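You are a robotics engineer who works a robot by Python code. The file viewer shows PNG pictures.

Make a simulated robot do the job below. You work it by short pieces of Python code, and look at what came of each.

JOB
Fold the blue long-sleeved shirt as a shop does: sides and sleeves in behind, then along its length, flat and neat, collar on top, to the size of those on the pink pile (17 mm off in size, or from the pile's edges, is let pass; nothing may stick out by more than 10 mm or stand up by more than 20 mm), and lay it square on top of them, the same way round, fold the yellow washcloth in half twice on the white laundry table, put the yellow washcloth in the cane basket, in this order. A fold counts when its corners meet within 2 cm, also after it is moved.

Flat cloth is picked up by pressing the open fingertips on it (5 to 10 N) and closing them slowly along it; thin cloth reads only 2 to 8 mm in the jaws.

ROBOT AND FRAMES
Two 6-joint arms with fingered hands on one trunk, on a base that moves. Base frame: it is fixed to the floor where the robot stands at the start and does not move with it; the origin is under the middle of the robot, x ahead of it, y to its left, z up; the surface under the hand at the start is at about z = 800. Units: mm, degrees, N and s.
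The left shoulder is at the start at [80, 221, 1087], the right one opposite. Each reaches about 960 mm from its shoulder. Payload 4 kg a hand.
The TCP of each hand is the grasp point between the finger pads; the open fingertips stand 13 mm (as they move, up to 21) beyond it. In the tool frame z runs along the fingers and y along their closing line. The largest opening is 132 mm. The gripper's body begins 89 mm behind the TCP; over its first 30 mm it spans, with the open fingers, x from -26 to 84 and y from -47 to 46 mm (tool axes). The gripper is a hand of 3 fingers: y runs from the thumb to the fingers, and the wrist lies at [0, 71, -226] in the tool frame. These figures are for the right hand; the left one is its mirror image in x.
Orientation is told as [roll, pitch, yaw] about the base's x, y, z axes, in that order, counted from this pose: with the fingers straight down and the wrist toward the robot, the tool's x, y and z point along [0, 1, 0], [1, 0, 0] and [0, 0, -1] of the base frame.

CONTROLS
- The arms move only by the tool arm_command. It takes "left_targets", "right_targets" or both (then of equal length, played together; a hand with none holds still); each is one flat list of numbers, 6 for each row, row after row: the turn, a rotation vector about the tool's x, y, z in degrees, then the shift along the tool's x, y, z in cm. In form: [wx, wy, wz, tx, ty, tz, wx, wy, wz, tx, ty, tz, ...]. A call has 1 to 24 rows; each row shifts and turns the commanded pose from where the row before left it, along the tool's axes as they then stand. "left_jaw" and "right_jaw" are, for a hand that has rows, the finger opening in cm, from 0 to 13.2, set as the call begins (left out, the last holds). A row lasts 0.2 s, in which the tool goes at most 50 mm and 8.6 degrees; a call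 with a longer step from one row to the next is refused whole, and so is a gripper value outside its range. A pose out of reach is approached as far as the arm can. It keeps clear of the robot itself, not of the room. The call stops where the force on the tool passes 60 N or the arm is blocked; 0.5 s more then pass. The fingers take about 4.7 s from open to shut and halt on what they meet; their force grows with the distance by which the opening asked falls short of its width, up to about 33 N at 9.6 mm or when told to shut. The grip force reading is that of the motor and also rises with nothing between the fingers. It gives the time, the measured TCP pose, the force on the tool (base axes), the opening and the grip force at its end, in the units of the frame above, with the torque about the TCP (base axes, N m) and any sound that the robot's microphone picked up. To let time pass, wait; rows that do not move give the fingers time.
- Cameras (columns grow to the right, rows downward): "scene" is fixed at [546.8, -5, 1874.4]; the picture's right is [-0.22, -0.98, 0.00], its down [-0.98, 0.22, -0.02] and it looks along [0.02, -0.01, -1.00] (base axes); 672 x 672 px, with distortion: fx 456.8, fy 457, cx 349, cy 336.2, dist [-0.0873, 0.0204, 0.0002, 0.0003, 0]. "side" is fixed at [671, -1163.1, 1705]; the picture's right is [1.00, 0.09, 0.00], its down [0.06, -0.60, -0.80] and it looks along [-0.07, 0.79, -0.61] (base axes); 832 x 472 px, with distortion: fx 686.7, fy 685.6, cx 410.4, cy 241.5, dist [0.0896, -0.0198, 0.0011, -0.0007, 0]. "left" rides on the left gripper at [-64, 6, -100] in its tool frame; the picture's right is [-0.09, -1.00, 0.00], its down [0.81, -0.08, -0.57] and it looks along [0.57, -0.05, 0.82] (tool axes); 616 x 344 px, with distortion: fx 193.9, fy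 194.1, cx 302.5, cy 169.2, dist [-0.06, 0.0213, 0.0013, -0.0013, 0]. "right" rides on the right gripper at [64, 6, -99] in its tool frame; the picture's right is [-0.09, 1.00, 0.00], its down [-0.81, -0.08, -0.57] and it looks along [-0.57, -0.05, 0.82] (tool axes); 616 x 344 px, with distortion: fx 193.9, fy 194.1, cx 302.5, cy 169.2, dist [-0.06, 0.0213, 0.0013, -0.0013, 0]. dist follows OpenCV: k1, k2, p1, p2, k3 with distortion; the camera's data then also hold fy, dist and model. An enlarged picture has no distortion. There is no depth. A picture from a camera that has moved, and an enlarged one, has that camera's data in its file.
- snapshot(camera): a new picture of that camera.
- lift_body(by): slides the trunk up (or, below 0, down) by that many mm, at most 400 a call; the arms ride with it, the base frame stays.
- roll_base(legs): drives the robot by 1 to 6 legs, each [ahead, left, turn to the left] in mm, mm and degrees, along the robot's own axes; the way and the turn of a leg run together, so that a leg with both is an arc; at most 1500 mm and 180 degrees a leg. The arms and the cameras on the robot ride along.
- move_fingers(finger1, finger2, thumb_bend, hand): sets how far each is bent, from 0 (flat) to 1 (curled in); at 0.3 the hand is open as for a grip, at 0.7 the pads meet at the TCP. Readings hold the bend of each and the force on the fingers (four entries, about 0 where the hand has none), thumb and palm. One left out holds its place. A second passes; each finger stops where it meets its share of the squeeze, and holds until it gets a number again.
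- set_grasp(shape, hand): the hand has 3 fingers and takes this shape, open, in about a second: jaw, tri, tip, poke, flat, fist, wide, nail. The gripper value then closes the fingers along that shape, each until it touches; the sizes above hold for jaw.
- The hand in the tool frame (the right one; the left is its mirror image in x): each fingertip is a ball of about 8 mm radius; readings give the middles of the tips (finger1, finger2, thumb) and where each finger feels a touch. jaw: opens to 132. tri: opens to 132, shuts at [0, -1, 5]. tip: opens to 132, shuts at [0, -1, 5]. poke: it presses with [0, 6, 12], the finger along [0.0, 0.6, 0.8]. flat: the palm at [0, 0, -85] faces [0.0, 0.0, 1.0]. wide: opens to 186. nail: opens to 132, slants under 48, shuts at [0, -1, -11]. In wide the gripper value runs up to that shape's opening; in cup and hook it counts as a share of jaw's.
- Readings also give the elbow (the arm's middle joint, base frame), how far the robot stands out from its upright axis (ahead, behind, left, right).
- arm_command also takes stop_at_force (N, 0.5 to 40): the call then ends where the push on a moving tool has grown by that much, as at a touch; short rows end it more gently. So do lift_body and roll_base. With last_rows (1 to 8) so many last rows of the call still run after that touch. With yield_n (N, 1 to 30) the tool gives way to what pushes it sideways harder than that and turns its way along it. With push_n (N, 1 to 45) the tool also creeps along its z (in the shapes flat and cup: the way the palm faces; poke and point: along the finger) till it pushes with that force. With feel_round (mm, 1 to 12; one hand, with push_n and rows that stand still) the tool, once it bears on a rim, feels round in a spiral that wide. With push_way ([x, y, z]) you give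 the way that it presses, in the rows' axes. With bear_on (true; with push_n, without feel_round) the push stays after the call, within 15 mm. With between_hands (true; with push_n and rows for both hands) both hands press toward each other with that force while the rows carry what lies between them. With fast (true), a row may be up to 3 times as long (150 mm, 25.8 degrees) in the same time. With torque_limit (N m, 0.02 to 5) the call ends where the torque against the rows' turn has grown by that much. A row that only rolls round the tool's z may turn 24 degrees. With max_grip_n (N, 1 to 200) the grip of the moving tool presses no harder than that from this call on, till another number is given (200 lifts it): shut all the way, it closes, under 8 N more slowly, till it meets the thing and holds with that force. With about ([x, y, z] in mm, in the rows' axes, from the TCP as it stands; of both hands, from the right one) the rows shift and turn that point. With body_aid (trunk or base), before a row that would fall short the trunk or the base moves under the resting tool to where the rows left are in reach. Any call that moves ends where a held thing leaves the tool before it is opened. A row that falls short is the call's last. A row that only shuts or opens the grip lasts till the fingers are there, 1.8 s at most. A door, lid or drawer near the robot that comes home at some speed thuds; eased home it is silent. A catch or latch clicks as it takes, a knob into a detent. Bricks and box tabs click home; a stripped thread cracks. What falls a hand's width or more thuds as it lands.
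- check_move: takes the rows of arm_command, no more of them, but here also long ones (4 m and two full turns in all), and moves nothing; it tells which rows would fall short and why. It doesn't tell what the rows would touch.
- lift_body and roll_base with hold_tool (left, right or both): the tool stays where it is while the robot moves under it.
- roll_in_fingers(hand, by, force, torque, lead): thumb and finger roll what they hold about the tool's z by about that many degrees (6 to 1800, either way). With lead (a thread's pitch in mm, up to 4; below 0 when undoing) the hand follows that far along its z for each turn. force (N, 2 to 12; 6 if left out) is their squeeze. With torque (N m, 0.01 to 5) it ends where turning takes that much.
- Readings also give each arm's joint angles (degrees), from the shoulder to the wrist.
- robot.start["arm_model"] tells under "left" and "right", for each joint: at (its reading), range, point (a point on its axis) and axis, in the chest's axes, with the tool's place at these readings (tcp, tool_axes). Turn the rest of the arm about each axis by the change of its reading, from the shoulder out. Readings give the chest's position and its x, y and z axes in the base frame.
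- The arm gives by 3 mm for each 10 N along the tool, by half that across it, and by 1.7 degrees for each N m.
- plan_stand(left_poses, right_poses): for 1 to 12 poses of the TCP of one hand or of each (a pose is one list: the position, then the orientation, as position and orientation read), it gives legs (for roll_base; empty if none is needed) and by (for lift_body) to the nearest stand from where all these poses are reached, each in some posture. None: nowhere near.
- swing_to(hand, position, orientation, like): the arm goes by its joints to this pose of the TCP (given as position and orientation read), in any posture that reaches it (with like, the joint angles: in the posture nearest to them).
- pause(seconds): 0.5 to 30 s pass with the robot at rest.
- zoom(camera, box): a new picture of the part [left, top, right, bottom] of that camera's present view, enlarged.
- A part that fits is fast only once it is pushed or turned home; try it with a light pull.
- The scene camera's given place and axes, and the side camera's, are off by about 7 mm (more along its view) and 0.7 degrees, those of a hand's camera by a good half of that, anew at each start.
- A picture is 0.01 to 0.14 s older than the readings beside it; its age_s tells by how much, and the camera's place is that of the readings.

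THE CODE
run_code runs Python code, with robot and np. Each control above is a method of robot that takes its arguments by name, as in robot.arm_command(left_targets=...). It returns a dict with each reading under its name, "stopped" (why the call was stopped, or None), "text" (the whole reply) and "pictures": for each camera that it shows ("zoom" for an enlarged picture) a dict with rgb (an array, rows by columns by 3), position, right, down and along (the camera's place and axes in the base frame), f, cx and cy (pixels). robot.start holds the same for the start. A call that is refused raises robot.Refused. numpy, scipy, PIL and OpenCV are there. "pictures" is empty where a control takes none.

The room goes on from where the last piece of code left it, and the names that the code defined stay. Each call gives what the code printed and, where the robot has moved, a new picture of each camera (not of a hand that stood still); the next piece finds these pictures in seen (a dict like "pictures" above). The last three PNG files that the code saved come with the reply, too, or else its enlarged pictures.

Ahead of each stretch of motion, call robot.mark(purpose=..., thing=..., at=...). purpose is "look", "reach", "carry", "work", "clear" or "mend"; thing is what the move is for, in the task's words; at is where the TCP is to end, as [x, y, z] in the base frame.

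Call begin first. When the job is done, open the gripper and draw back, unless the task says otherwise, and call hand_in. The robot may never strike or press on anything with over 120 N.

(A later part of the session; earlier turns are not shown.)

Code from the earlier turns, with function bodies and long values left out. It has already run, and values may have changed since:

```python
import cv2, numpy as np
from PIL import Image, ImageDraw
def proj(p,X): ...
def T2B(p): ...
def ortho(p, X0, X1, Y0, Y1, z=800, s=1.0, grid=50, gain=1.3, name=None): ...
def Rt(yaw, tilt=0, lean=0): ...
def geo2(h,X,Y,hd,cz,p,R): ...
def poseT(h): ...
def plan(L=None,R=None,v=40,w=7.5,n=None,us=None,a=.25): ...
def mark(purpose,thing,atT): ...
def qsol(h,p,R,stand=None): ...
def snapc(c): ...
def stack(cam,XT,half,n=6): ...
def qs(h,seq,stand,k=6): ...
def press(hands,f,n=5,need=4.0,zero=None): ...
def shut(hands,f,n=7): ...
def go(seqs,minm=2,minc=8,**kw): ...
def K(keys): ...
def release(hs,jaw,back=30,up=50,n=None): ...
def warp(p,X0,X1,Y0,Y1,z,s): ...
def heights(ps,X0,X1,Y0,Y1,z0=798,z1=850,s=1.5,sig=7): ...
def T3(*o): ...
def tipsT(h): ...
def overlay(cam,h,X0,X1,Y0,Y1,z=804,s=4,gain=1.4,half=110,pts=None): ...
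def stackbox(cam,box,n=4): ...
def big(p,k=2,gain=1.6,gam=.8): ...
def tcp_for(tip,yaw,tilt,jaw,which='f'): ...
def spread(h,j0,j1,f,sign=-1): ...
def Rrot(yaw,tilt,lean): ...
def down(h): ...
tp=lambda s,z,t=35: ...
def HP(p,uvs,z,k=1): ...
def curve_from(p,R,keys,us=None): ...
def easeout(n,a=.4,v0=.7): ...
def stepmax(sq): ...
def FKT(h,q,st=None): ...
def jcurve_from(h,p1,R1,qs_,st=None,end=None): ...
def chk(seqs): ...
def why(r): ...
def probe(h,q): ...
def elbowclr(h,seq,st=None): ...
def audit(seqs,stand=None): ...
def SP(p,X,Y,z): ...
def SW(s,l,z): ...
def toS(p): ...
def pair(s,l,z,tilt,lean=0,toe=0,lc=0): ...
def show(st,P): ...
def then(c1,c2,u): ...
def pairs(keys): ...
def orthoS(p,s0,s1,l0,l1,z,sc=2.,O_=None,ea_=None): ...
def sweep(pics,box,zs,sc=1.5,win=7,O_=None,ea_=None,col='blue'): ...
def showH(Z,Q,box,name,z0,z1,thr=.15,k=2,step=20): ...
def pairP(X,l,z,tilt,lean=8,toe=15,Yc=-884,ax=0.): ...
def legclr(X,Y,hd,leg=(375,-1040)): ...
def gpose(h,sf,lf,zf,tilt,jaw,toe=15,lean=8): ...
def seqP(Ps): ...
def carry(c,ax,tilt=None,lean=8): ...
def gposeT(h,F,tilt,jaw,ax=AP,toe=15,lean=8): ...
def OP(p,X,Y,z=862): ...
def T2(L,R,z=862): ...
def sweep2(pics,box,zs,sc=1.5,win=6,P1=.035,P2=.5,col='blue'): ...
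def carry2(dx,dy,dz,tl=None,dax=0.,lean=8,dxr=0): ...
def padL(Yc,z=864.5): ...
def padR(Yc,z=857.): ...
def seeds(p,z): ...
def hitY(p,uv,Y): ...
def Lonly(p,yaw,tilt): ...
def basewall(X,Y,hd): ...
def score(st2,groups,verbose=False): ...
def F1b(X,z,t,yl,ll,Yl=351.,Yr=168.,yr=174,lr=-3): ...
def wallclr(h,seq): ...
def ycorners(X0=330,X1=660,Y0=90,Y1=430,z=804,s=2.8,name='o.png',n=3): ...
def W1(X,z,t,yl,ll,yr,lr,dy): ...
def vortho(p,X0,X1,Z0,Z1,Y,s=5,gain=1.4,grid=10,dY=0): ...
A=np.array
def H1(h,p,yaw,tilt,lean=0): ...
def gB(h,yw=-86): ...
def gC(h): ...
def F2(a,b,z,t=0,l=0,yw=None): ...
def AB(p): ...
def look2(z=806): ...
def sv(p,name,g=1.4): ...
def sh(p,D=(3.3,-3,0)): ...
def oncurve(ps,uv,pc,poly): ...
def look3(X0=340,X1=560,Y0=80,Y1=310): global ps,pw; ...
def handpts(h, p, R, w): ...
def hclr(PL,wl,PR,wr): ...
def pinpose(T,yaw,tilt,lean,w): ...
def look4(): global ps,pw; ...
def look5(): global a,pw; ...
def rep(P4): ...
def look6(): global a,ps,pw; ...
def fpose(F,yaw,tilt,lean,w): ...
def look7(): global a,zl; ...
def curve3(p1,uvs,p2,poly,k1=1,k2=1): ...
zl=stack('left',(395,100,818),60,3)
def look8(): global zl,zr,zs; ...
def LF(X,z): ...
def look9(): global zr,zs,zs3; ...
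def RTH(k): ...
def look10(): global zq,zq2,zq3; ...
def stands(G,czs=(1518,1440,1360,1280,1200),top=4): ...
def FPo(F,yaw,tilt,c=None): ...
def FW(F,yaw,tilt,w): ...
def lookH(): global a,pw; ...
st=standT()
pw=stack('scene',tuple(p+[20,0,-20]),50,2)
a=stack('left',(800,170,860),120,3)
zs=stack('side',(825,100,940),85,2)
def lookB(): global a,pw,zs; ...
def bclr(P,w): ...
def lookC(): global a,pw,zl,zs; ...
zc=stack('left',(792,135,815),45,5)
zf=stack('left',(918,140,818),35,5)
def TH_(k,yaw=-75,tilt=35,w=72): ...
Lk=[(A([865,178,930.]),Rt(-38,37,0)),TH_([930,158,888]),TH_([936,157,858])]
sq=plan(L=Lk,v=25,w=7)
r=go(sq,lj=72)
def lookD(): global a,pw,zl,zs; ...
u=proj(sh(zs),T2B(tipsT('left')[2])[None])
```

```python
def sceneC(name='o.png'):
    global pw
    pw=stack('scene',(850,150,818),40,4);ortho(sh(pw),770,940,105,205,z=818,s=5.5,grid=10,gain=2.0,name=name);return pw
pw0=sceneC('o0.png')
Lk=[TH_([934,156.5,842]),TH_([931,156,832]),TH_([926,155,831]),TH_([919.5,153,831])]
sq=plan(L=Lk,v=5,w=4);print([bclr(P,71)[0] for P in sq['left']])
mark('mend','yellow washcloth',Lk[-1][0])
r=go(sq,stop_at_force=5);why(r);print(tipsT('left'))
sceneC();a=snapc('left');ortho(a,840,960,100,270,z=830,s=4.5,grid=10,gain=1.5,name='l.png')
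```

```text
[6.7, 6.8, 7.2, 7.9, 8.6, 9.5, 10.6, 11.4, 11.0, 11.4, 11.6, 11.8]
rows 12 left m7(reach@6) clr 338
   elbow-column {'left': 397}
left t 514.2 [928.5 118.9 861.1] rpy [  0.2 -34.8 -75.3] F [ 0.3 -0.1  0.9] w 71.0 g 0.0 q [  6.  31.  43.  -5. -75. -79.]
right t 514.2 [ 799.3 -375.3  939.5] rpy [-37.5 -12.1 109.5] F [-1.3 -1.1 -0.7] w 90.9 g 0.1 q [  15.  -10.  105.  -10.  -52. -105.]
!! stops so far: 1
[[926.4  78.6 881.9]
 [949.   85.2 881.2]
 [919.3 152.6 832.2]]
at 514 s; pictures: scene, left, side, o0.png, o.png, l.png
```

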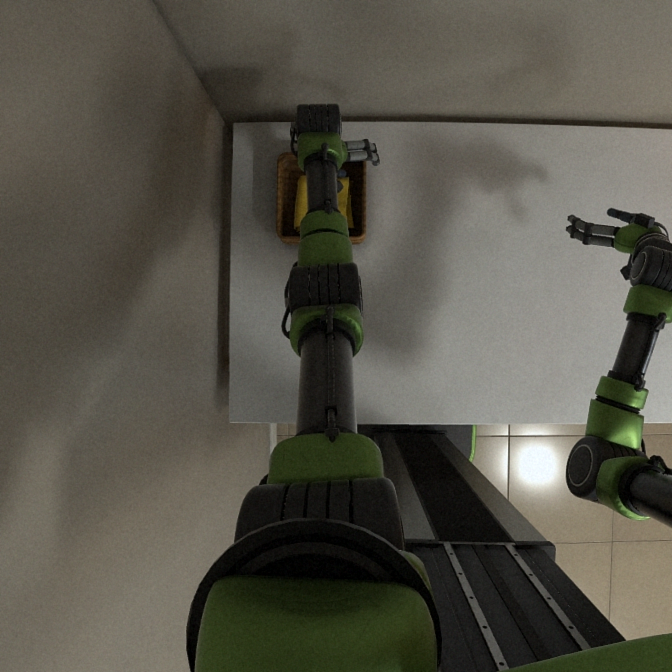

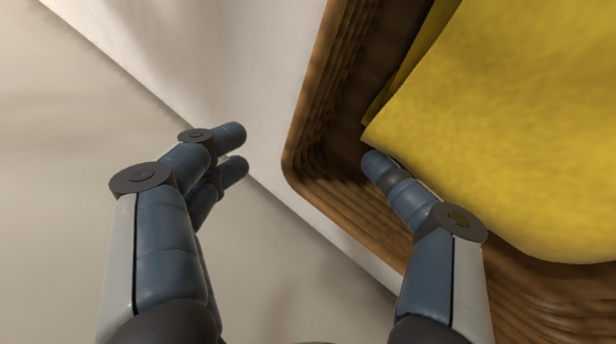

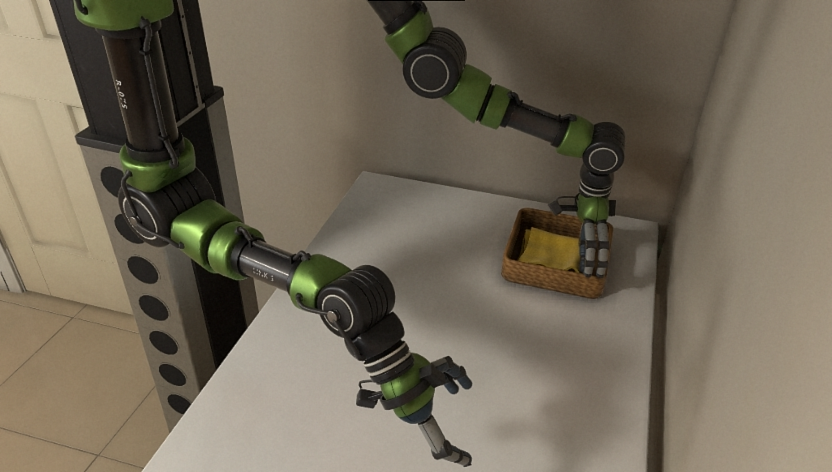

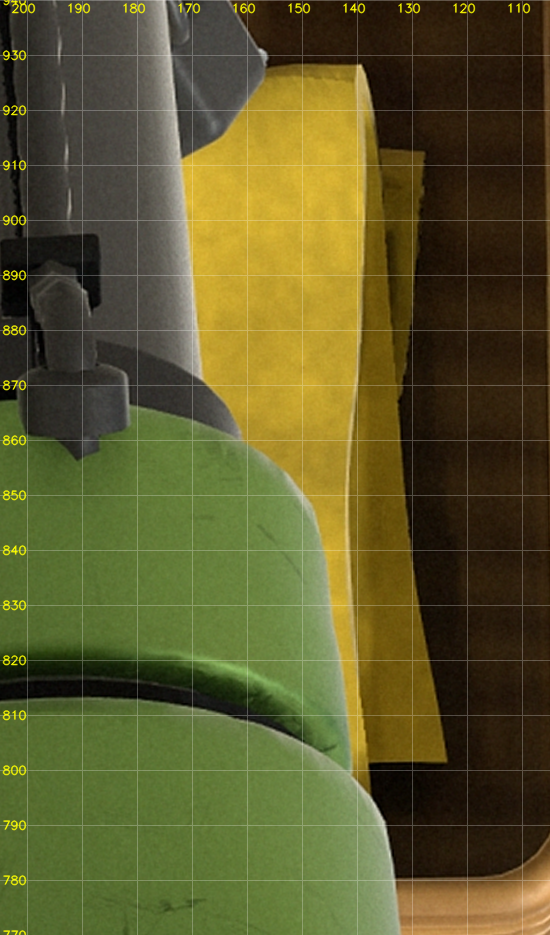

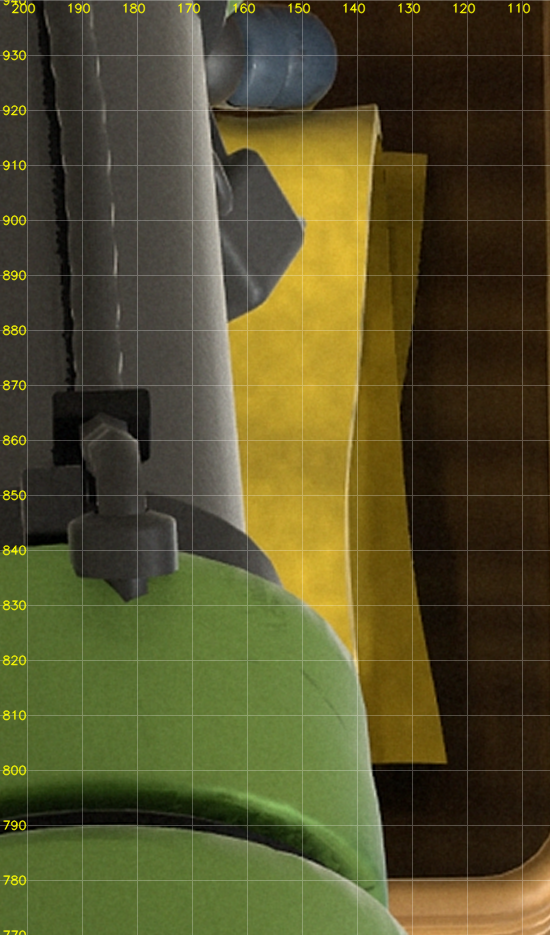

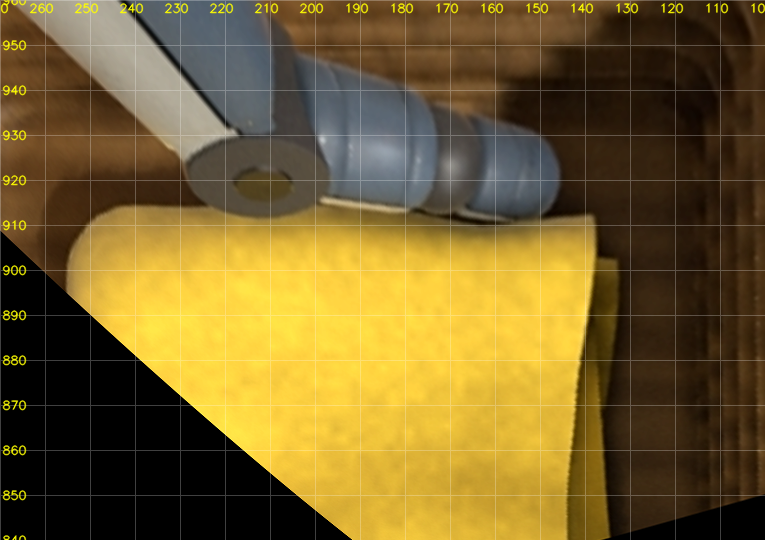

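```python
def TH2(k,yaw=-12,tilt=38,w=71): return pinpose(k,yaw,tilt,0,w)
Lk=[TH_([926,153,840]),TH_([922,150,872],-70),TH_([880,135,888],-40,37),TH2([842,121,880]),TH2([838,120,860])]
sq=plan(L=Lk,v=18,w=7);print(len(sq['left']),[bclr(P,71)[0] for P in sq['left']]);qs('left',sq['left'],st,4)
for k in([837,120,821],[825,128,821]): print(bclr(TH2(k),71),handpts('left',*TH2(k),71)[0][[1,2,3,4,8]].round().tolist())
mark('mend','yellow washcloth',TH2([825,128,821])[0])
r=go(sq);why(r);print(tipsT('left'))
a=snapc('left')
zl=stack('left',(840,140,818),110,3);Image.fromarray(np.clip(zl['rgb']*1.9,0,255).astype(np.uint8)).resize((1232,692),Image.LANCZOS).save('l.png')
sceneC()
```

```text
17 [14.7, 16.9, 18.4, 22.9, 30.4, 36.1, 35.1, 33.7, 31.8, 29.6, 27.1, 24.0, 20.3, 16.6, 11.1, 7.2, 7.0]
    [6, 33, 40, -5, -74, -79]    [6, 26, 59, -4, -87, -68]    [4, 16, 75, -2, -94, -44]    [1, 9, 84, -1, -95, -18]    [0, 7, 83, 0, -92, -11]
(3.4, 2, 8) [[820.0, 124.0, 831.0], [801.0, 128.0, 843.0], [795.0, 129.0, 871.0], [908.0, 117.0, 874.0], [903.0, 94.0, 874.0]]
(3.4, 2, 8) [[808.0, 132.0, 831.0], [789.0, 136.0, 843.0], [783.0, 137.0, 871.0], [896.0, 125.0, 874.0], [891.0, 102.0, 874.0]]
rows 17 left m12(reach@0) clr 337
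   elbow-column {'left': 251}
left t 517.9 [869.7 112.8 889.9] rpy [ -0.1 -37.9 -11.8] F [ 0.5 -0.2  0. ] w 71.0 g 0.1 q [ -0.   7.  83.  -0. -92. -11.]
right t 517.9 [ 799.3 -375.5  939.6] rpy [-37.5 -12.1 109.5] F [-1.1 -1.5 -0.8] w 90.9 g 0.0 q [  15.  -10.  105.  -10.  -52. -105.]
!! stops so far: 1
[[903.6  93.1 912.8]
 [907.9 116.3 912. ]
 [837.  119.3 859.1]]
at 518 s; pictures: scene, left, side, l.png, o.png
```

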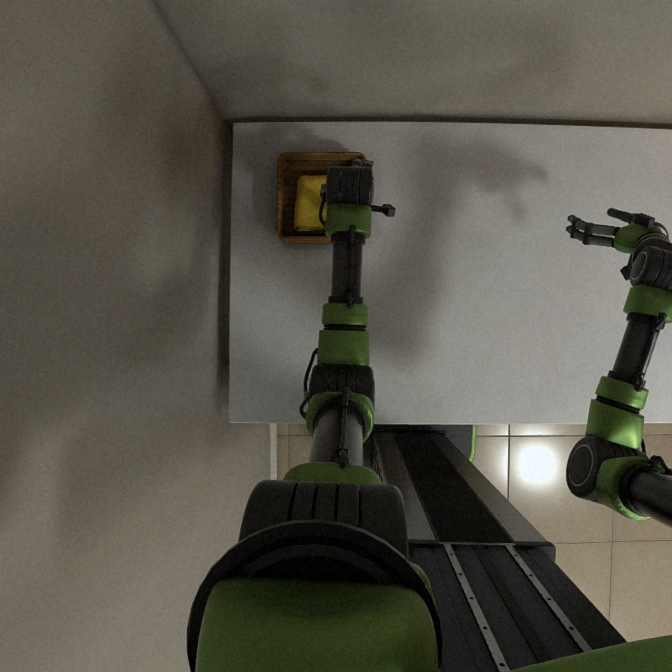

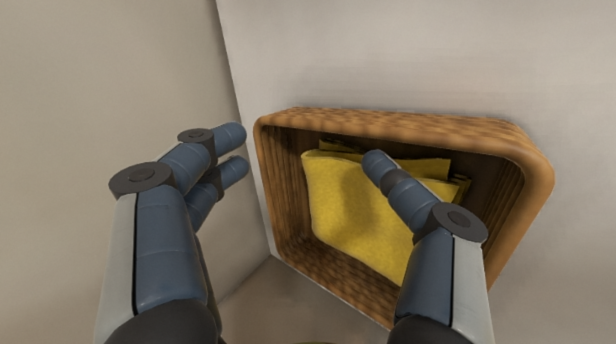

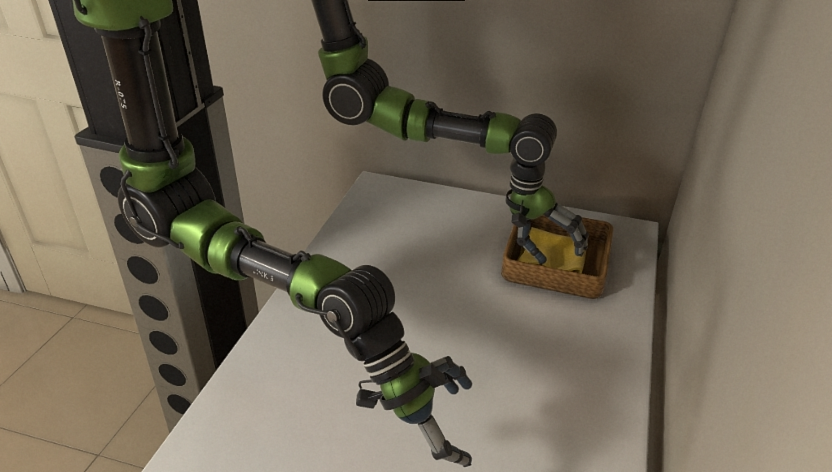

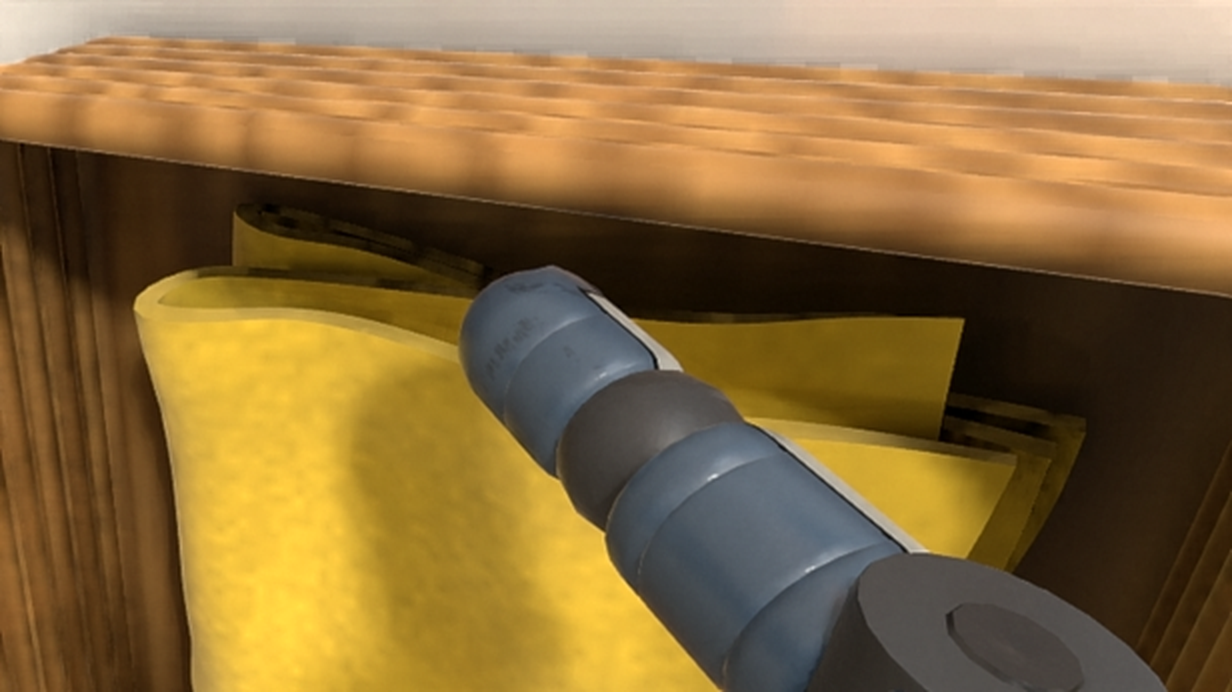

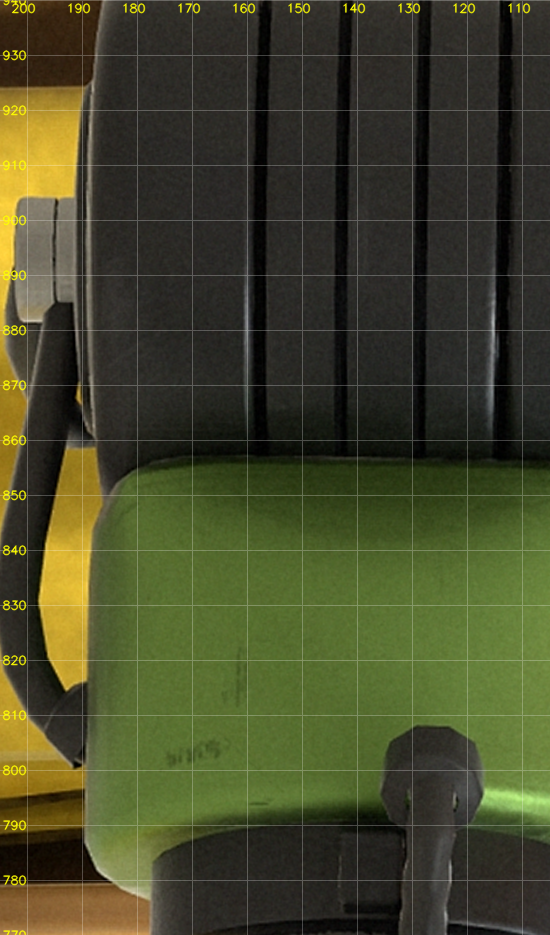

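```python
zq=stack('left',(792,135,815),38,5);Image.fromarray(np.clip(zq['rgb']*3.2,0,255).astype(np.uint8)).resize((1232,692),Image.LANCZOS).save('l.png')
for k,u1,u2 in[('inner',(962,318),(555,166)),('top',(1013,463),(592,433)),('2nd',(1048,459),(694,492)),('bot',(1086,432),(773,482))]:
    print(k,T3((zl,A(u1)/2),(zc,A(u2)/2)))
print('far tip',T3((zl,(67.5,153)),(zf,(210,187))))
curve3(zl,[(900,318),(800,320),(700,323),(640,320)],sh(pw0),[proj(sh(pw0),T2B([x,y,818])[None])[0] for x,y in[(801.5,123.7),(820,127.2),(840,130.2),(860,131.8),(880,133.3)]],2,1)
print('rim inner',HP(zl,[(300,176),(700,225),(1100,277)],858,2),HP(zl,[(700,225)],861,2))
```

```text
inner (array([797.7, 125.7, 817. ]), np.float64(0.2))
top (array([788.8, 139.2, 826.2]), np.float64(0.2))
2nd (array([784.5, 142.3, 816.6]), np.float64(0.1))
bot (array([781.4, 141.5, 809. ]), np.float64(0.2))
far tip (array([915.7, 141.7, 837.6]), np.float64(0.4))
(900, 318) [803.6 124.4 823.2] 1.0
(800, 320) [813.8 126.3 824.9] 0.4
(700, 323) [824.8 128.2 827.5] 0.6
(640, 320) [832.1 129.3 827.9] 0.8
rim inner [[868.8 105.  858. ]
 [821.9 103.9 858. ]
 [790.7 103.5 858. ]] [[821.4 102.9 861. ]]
at 518 s; pictures: l.png
```

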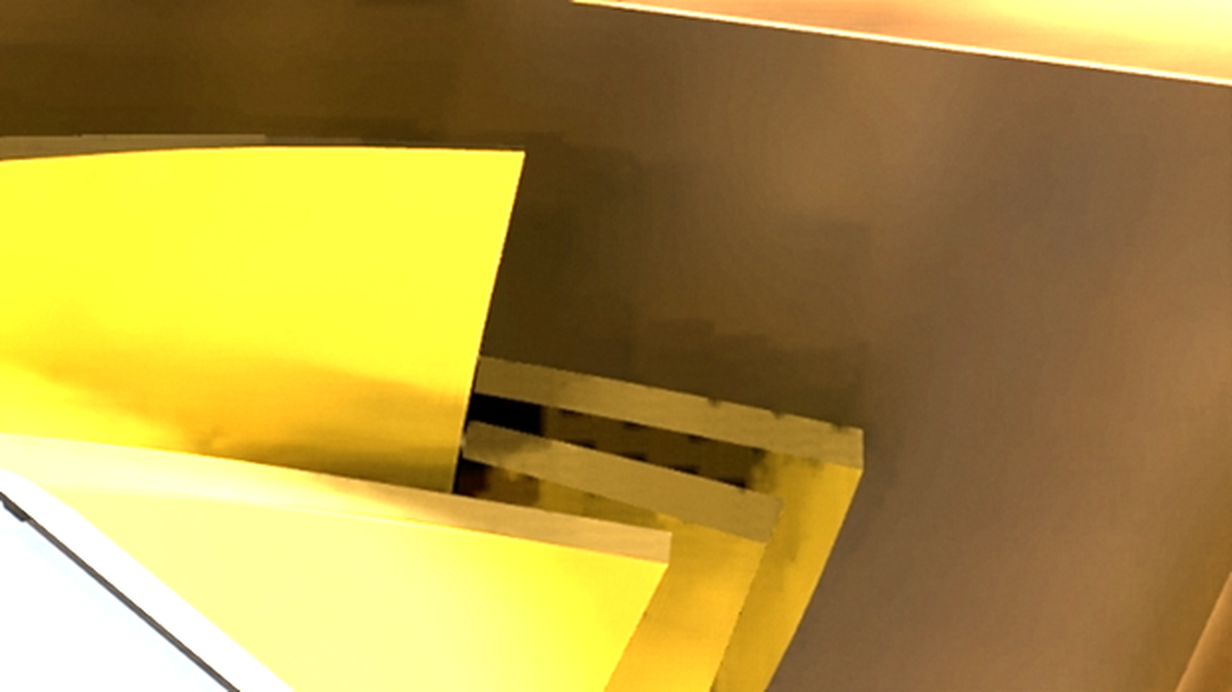

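```python
def TH3(k,yaw=-6,tilt=38,w=79): return pinpose(k,yaw,tilt,0,w)
Lk=[TH3([840,119.3,842]),TH3([840,119.5,824]),TH3([839.5,121.5,821]),TH3([837.5,125,820.8]),TH3([828,129,820.8])]
sq=plan(L=Lk,v=5,w=3);print([bclr(P,79)[0] for P in sq['left']])
mark('mend','yellow washcloth',Lk[-1][0])
r=go(sq,lj=79,stop_at_force=4);why(r);print(tipsT('left'))
def lookE():
    global a,zl,zq,zs
    zl=stack('left',(840,140,818),110,3);Image.fromarray(np.clip(zl['rgb']*1.9,0,255).astype(np.uint8)).resize((1232,692),Image.LANCZOS).save('l.png')
    zq=stack('left',(792,135,815),45,4);Image.fromarray(np.clip(zq['rgb']*2.8,0,255).astype(np.uint8)).resize((1232,692),Image.LANCZOS).save('q.png')
    zs=stack('side',(860,192,830),62,3);sv(zs,'zs.png',1.7)
lookE()
```

```text
[7.1, 7.1, 7.2, 7.2, 7.2, 7.0, 6.6, 6.3, 6.4, 6.4, 6.4, 7.0, 5.8, 5.8, 5.8, 5.8, 5.8, 5.8]
rows 18 left m23(wrist@0) clr 337
   elbow-column {'left': 251}
left t 521.9 [863.3 125.2 854.2] rpy [ -0.  -38.1  -5.8] F [ 0.5 -0.6  0.2] w 78.1 g 0.2 q [  0.   6.  78.  -0. -86.  -5.]
right t 521.9 [ 799.2 -375.4  939.5] rpy [-37.5 -12.1 109.5] F [-1.4 -1.1 -0.5] w 90.9 g 0.0 q [  15.  -10.  105.  -10.  -52. -105.]
!! stops so far: 1
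[[902.1 108.7 879.5]
 [905.1 133.8 879.3]
 [827.9 129.2 820.4]]
at 522 s; pictures: scene, left, side, l.png, q.png, zs.png
```

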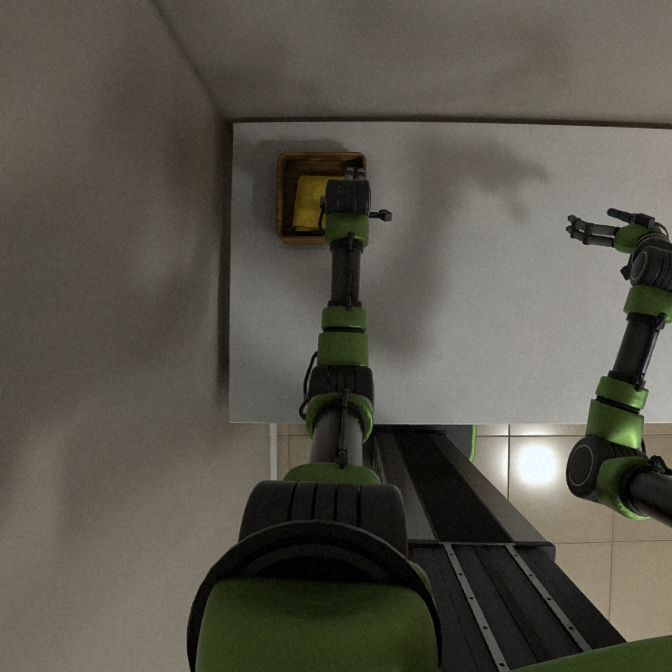

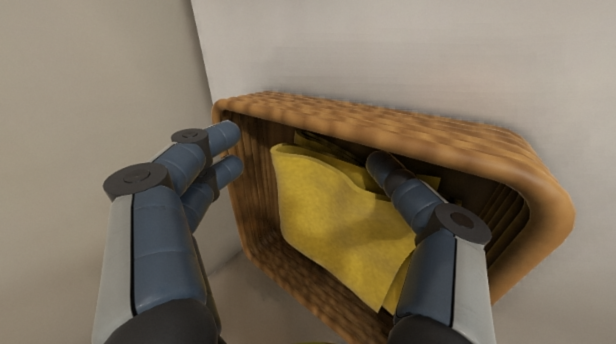

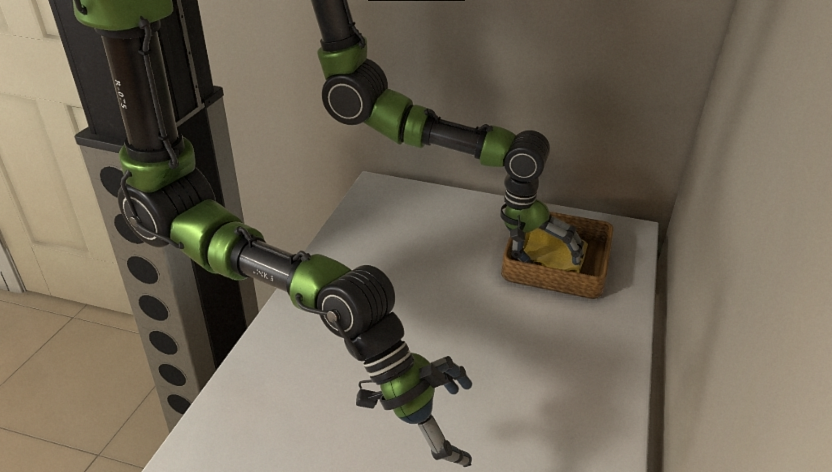

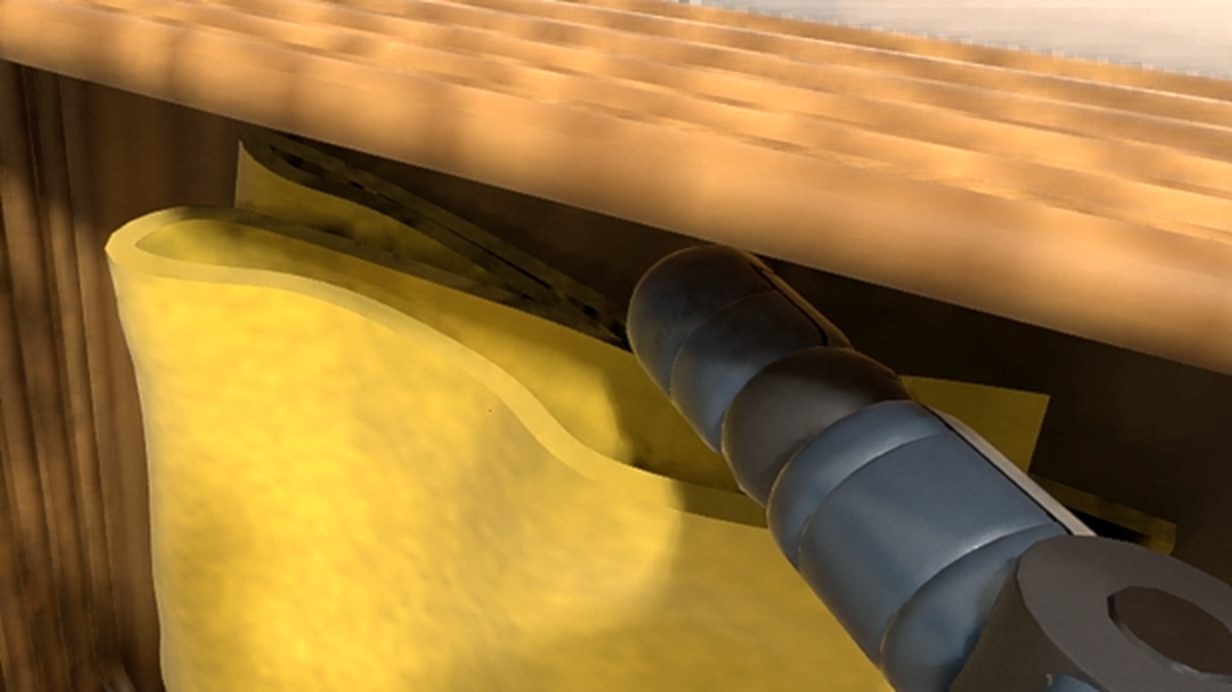

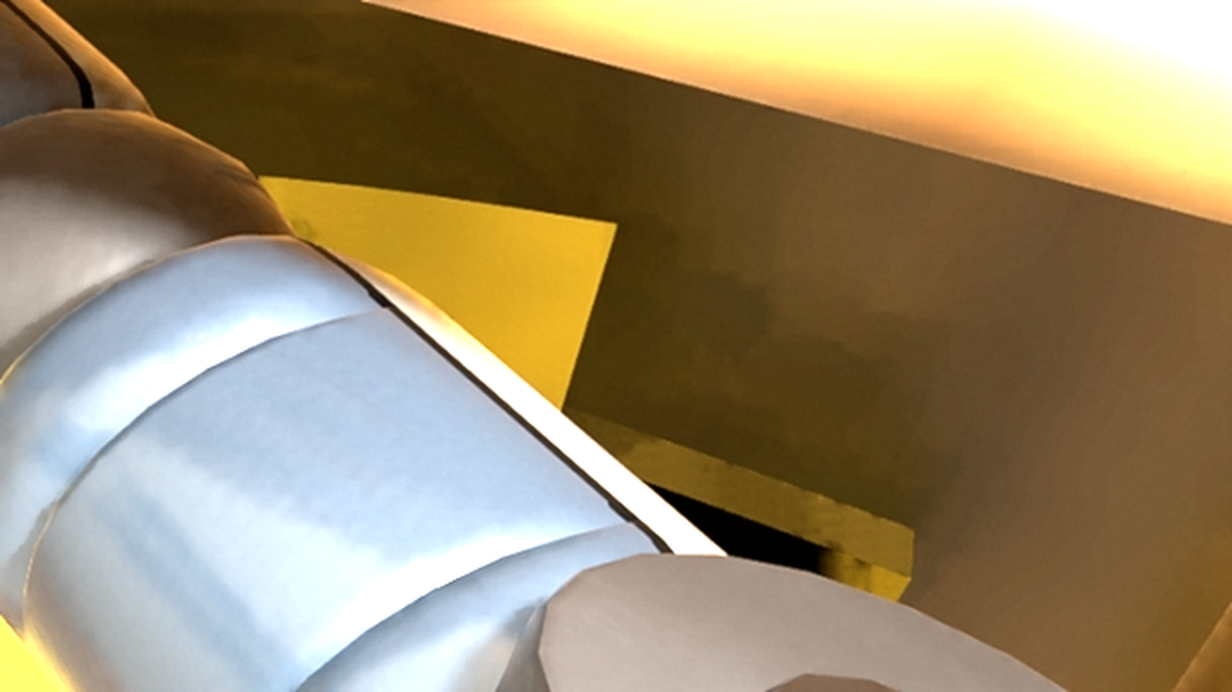

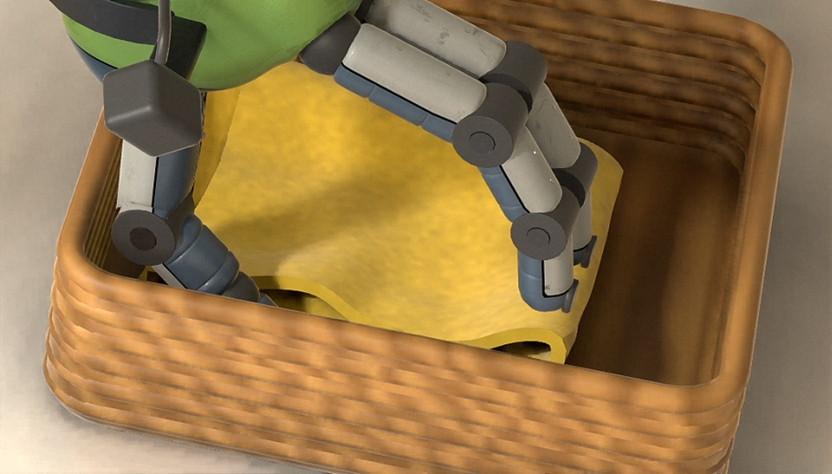

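```python
print('inner',[HP(zq,[(616,224)],z,2)[0].tolist() for z in(811,814,817,820)])
print('bot',[HP(zq,[(910,577)],z,2)[0].tolist() for z in(809,)])
print('far tip',[HP(zl,[(106,248)],z,2)[0].tolist() for z in(834,837,840)],'base tip',[HP(zl,[(240,143)],z,2)[0].tolist() for z in(811,813)])
print(T3((zl,(53,124)),(sh(zs),(566,340))))
```

```text
inner [[793.2, 131.3, 811.0], [793.4, 129.8, 814.0], [793.7, 128.3, 817.0], [793.9, 126.8, 820.0]]
bot [[777.3, 145.0, 809.0]]
far tip [[914.6, 142.8, 834.0], [911.3, 140.6, 837.0], [908.0, 138.4, 840.0]] base tip [[906.1, 129.9, 811.0], [904.5, 128.9, 813.0]]
(array([913.1, 142.3, 836.7]), np.float64(1.3))
at 522 s; pictures: none, as the robot has not moved
```

```python
def FF(k,yaw=-90,tilt=-24,w=95): return fpose(k,yaw,tilt,0,w)
for k in([815,245,885],[815,245,855],[815,258,827]):
    P=FF(k);print(k,P[0].round(),bclr(P,95),qsol('left',*P).round(),geo2('left',*st,P[0][None],P[1][None])[0].min().round(),handpts('left',*P,95)[0][[0,1,2,4,5,6]].round().tolist(),wallclr('left',[P]))
for k in([808,245,885],[808,258,827]):
    P=pinpose(k,80,36,0,79);print(k,P[0].round(),bclr(P,79),qsol('left',*P).round(),wallclr('left',[P]))
print(T3((zs,(0,0)),(zs,(1,1))) if False else '')
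zs2=stack('side',(800,245,835),26,4);sv(zs2,'zs.png',1.7)
zq2=stack('left',(795,245,830),45,4);Image.fromarray(np.clip(zq2['rgb']*2.2,0,255).astype(np.uint8)).resize((1232,692),Image.LANCZOS).save('q.png')
pw=stack('scene',(850,230,825),40,4);ortho(sh(pw),770,940,180,295,z=830,s=5.5,grid=10,gain=2.0,name='o.png')
```

```text
[815, 245, 885] [815. 294. 912.] (33.7, 0, 8) [  1.  12.  73. -64. -88. -85.] 27.0 [[815.0, 347.0, 931.0], [815.0, 344.0, 950.0], [815.0, 339.0, 972.0], [827.0, 245.0, 885.0], [827.0, 233.0, 900.0], [827.0, 219.0, 918.0]] wall: arm 145 cam 169 knuckle 94
[815, 245, 855] [815. 294. 882.] (26.5, 0, 29) [  1.  13.  66. -65. -85. -80.] 30.0 [[815.0, 347.0, 901.0], [815.0, 344.0, 920.0], [815.0, 339.0, 942.0], [827.0, 245.0, 855.0], [827.0, 233.0, 870.0], [827.0, 219.0, 888.0]] wall: arm 145 cam 169 knuckle 94
[815, 258, 827] [815. 307. 854.] (12.0, 4, 4) [  3.  15.  58. -65. -81. -75.] 28.0 [[815.0, 360.0, 873.0], [815.0, 357.0, 892.0], [815.0, 352.0, 914.0], [827.0, 258.0, 827.0], [827.0, 246.0, 842.0], [827.0, 232.0, 860.0]] wall: arm 132 cam 156 knuckle 81
[808, 245, 885] [814. 281. 917.] (38.0, 0, 0) [ 10.   9.  84.   4. -95.  71.] wall: arm 177 cam 205 knuckle 115
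[808, 258, 827] [814. 294. 859.] (12.0, 4, 0) [ 12.  11.  73.   4. -85.  69.] wall: arm 164 cam 192 knuckle 102
at 522 s; pictures: zs.png, q.png, o.png
```

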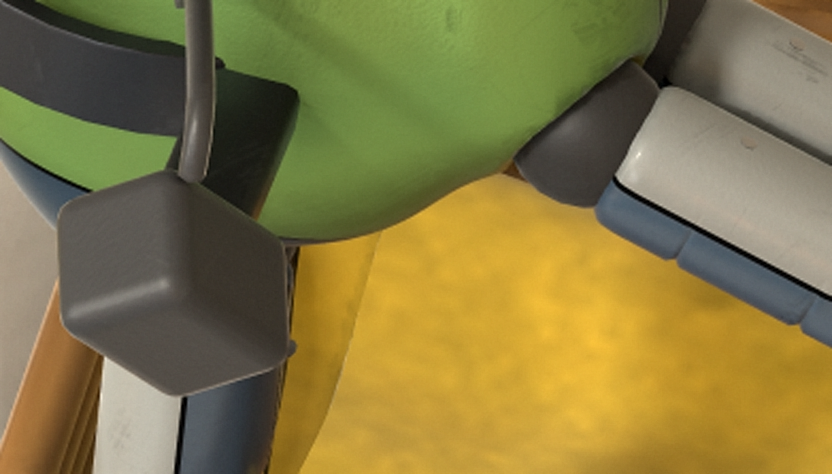

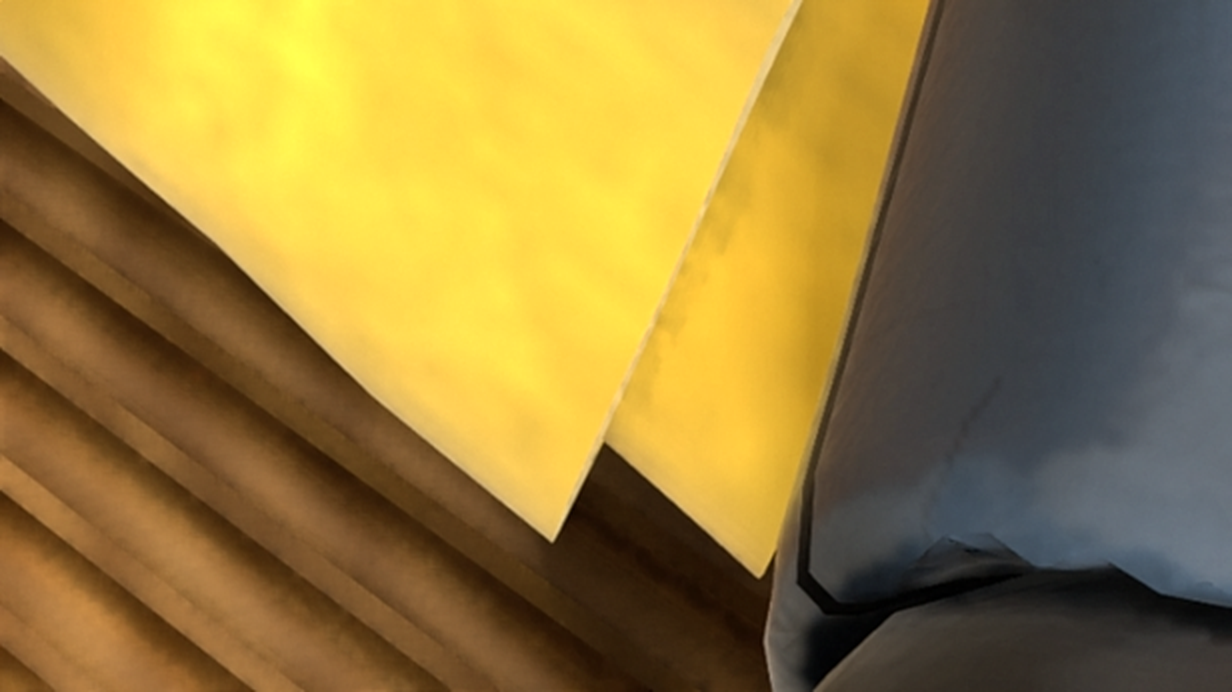

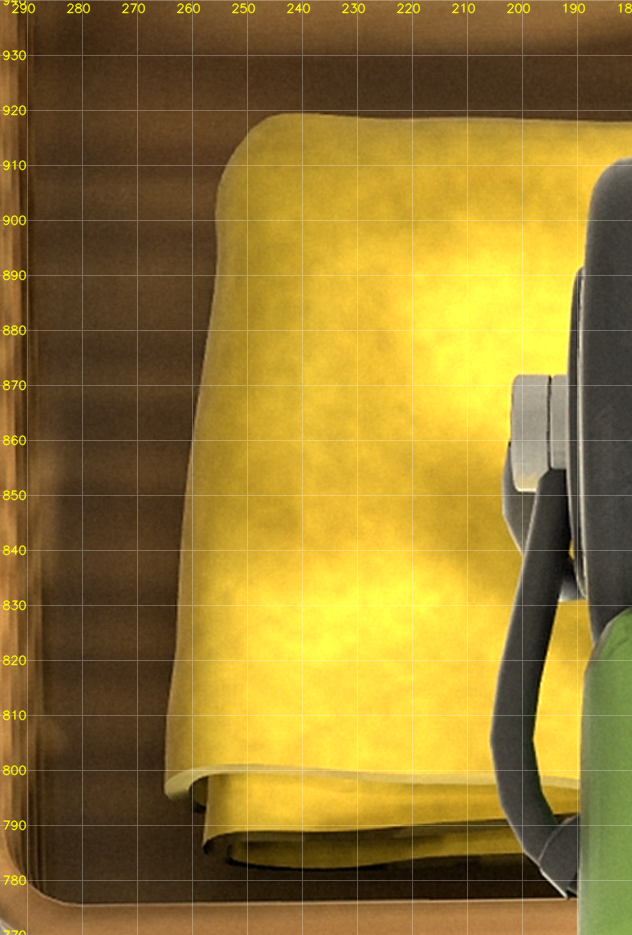

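```python
print(poseT('left') if True else None)
```

```text
(array([863.3, 125.2, 854.2]), array([[ 0.1,  0.8,  0.6],
       [ 1. , -0.1, -0.1],
       [-0. ,  0.6, -0.8]]))
at 522 s; pictures: none, as the robot has not moved
```

```python
lookC()
```

```text
at 522 s; pictures: l.png, zs.png, o.png
```

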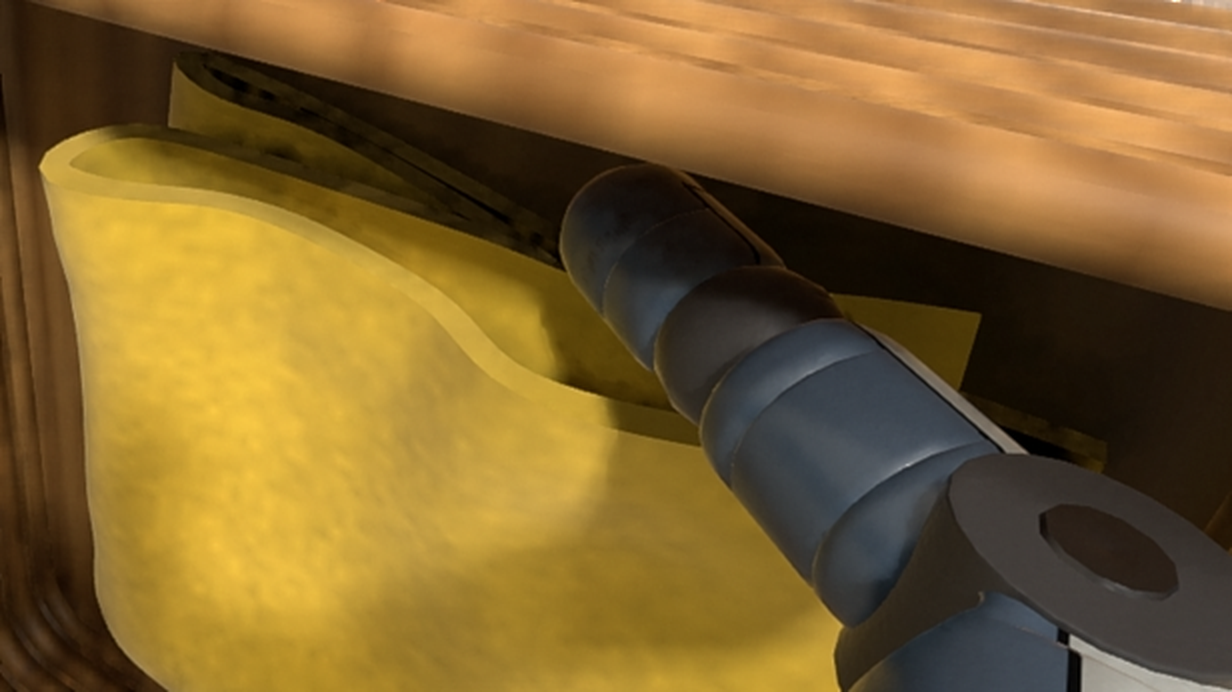

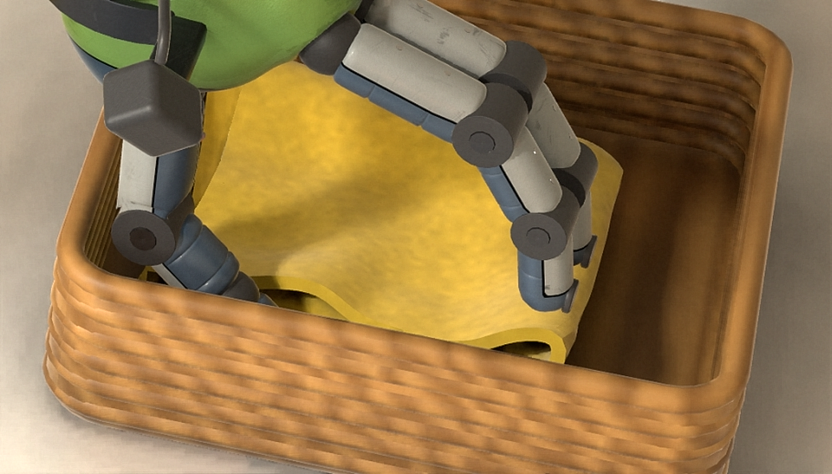

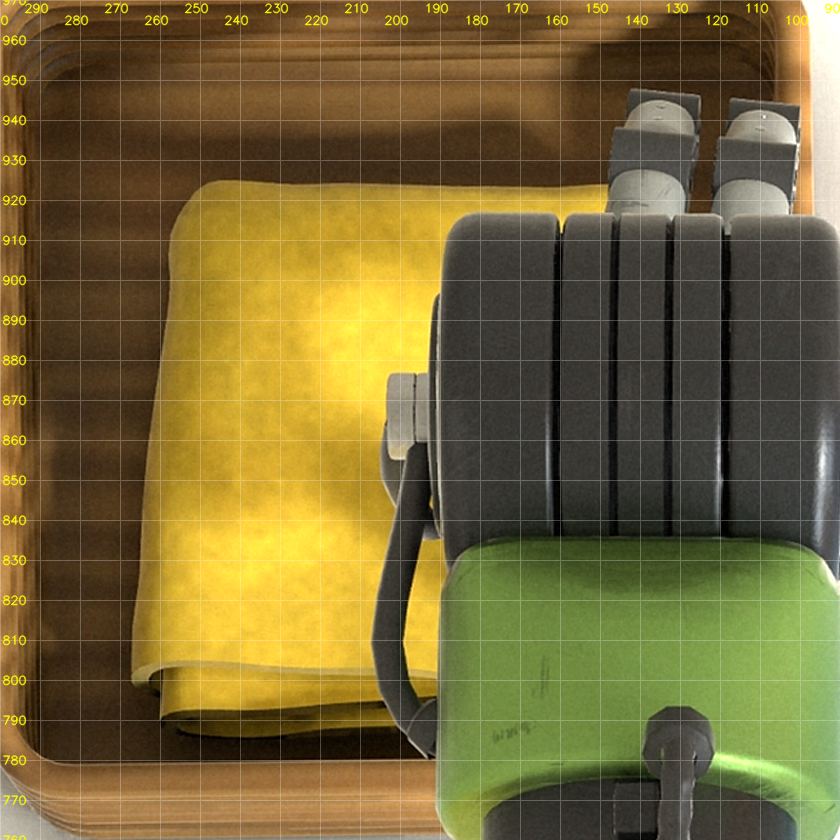

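```python
print(tipsT('left').round(1))
P1=TH3([829,123,822],w=78);P2=TH3([829,123,850],w=78);P3=TH3([828,128,885],w=78)
for P in (poseT('left'),P1,P2,P3): print(P[0].round(1),bclr(P,78))
sq=plan(L=[P1,P2,P3],v=14)
print(len(sq['left']),[bclr(P,78)[0] for P in sq['left']])
Pm=(A([835,215,925.]),Rt(-48,7,0));P4=FF([815,245,885])
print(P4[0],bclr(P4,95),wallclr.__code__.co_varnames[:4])
for k in ([817,248,848],[817,252,836],[817,258,827],[817,262,826]): print(k,bclr(FF(k),95))
audit(sq)
```

```text
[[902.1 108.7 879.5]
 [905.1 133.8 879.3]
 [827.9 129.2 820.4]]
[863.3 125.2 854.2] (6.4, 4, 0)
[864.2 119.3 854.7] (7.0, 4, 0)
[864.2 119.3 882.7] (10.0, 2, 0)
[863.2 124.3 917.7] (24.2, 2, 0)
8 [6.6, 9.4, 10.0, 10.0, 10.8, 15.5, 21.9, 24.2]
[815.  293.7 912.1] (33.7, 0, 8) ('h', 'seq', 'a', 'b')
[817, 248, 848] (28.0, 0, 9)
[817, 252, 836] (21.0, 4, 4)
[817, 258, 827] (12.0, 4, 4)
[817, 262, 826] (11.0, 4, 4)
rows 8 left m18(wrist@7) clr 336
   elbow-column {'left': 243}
at 522 s; pictures: none, as the robot has not moved
```

```python
mark('clear','yellow washcloth',P3[0])
r=go(sq,stop_at_force=None) if False else go(sq);why(r)
sq2=plan(L=[Pm,P4],v=35,w=7.5)
print([bclr(P,w)[0] for P,w in zip(sq2['left'],np.linspace(80,95,len(sq2['left'])))])
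print(min(bclr(P,95)[0] for P in sq2['left']))
try: print(wallclr('left',sq2['left']))
except Exception as e: print(e)
audit(sq2)
pA=stack('left',(792,140,815),45,4);Image.fromarray(np.clip(pA['rgb']*2.4,0,255).astype(np.uint8)).resize((1232,692),Image.LANCZOS).save('q.png')
```

```text
rows 8 left m18(wrist@7) clr 336
   elbow-column {'left': 243}
left t 523.9 [863.9 124.1 918.2] rpy [  0.  -38.   -6.3] F [-0.4 -0.3  0. ] w 78.1 g 0.0 q [  0.   5.  90.  -0. -97.  -6.]
right t 523.9 [ 799.4 -375.5  939.4] rpy [-37.5 -12.1 109.5] F [-1.3 -1.  -0.8] w 90.9 g 0.1 q [  15.  -10.  105.  -10.  -52. -105.]
!! stops so far: 1
[26.0, 31.4, 40.7, 45.8, 47.1, 47.3, 48.0, 49.7, 52.0, 51.5, 49.8, 51.7, 54.8, 59.5, 51.1, 43.5, 38.1, 34.9, 33.7]
23.7
wall: arm 145 cam 169 knuckle 94
rows 19 left m3(wrist@8) clr 337
   elbow-column {'left': 245}
at 524 s; pictures: scene, left, side, q.png
```

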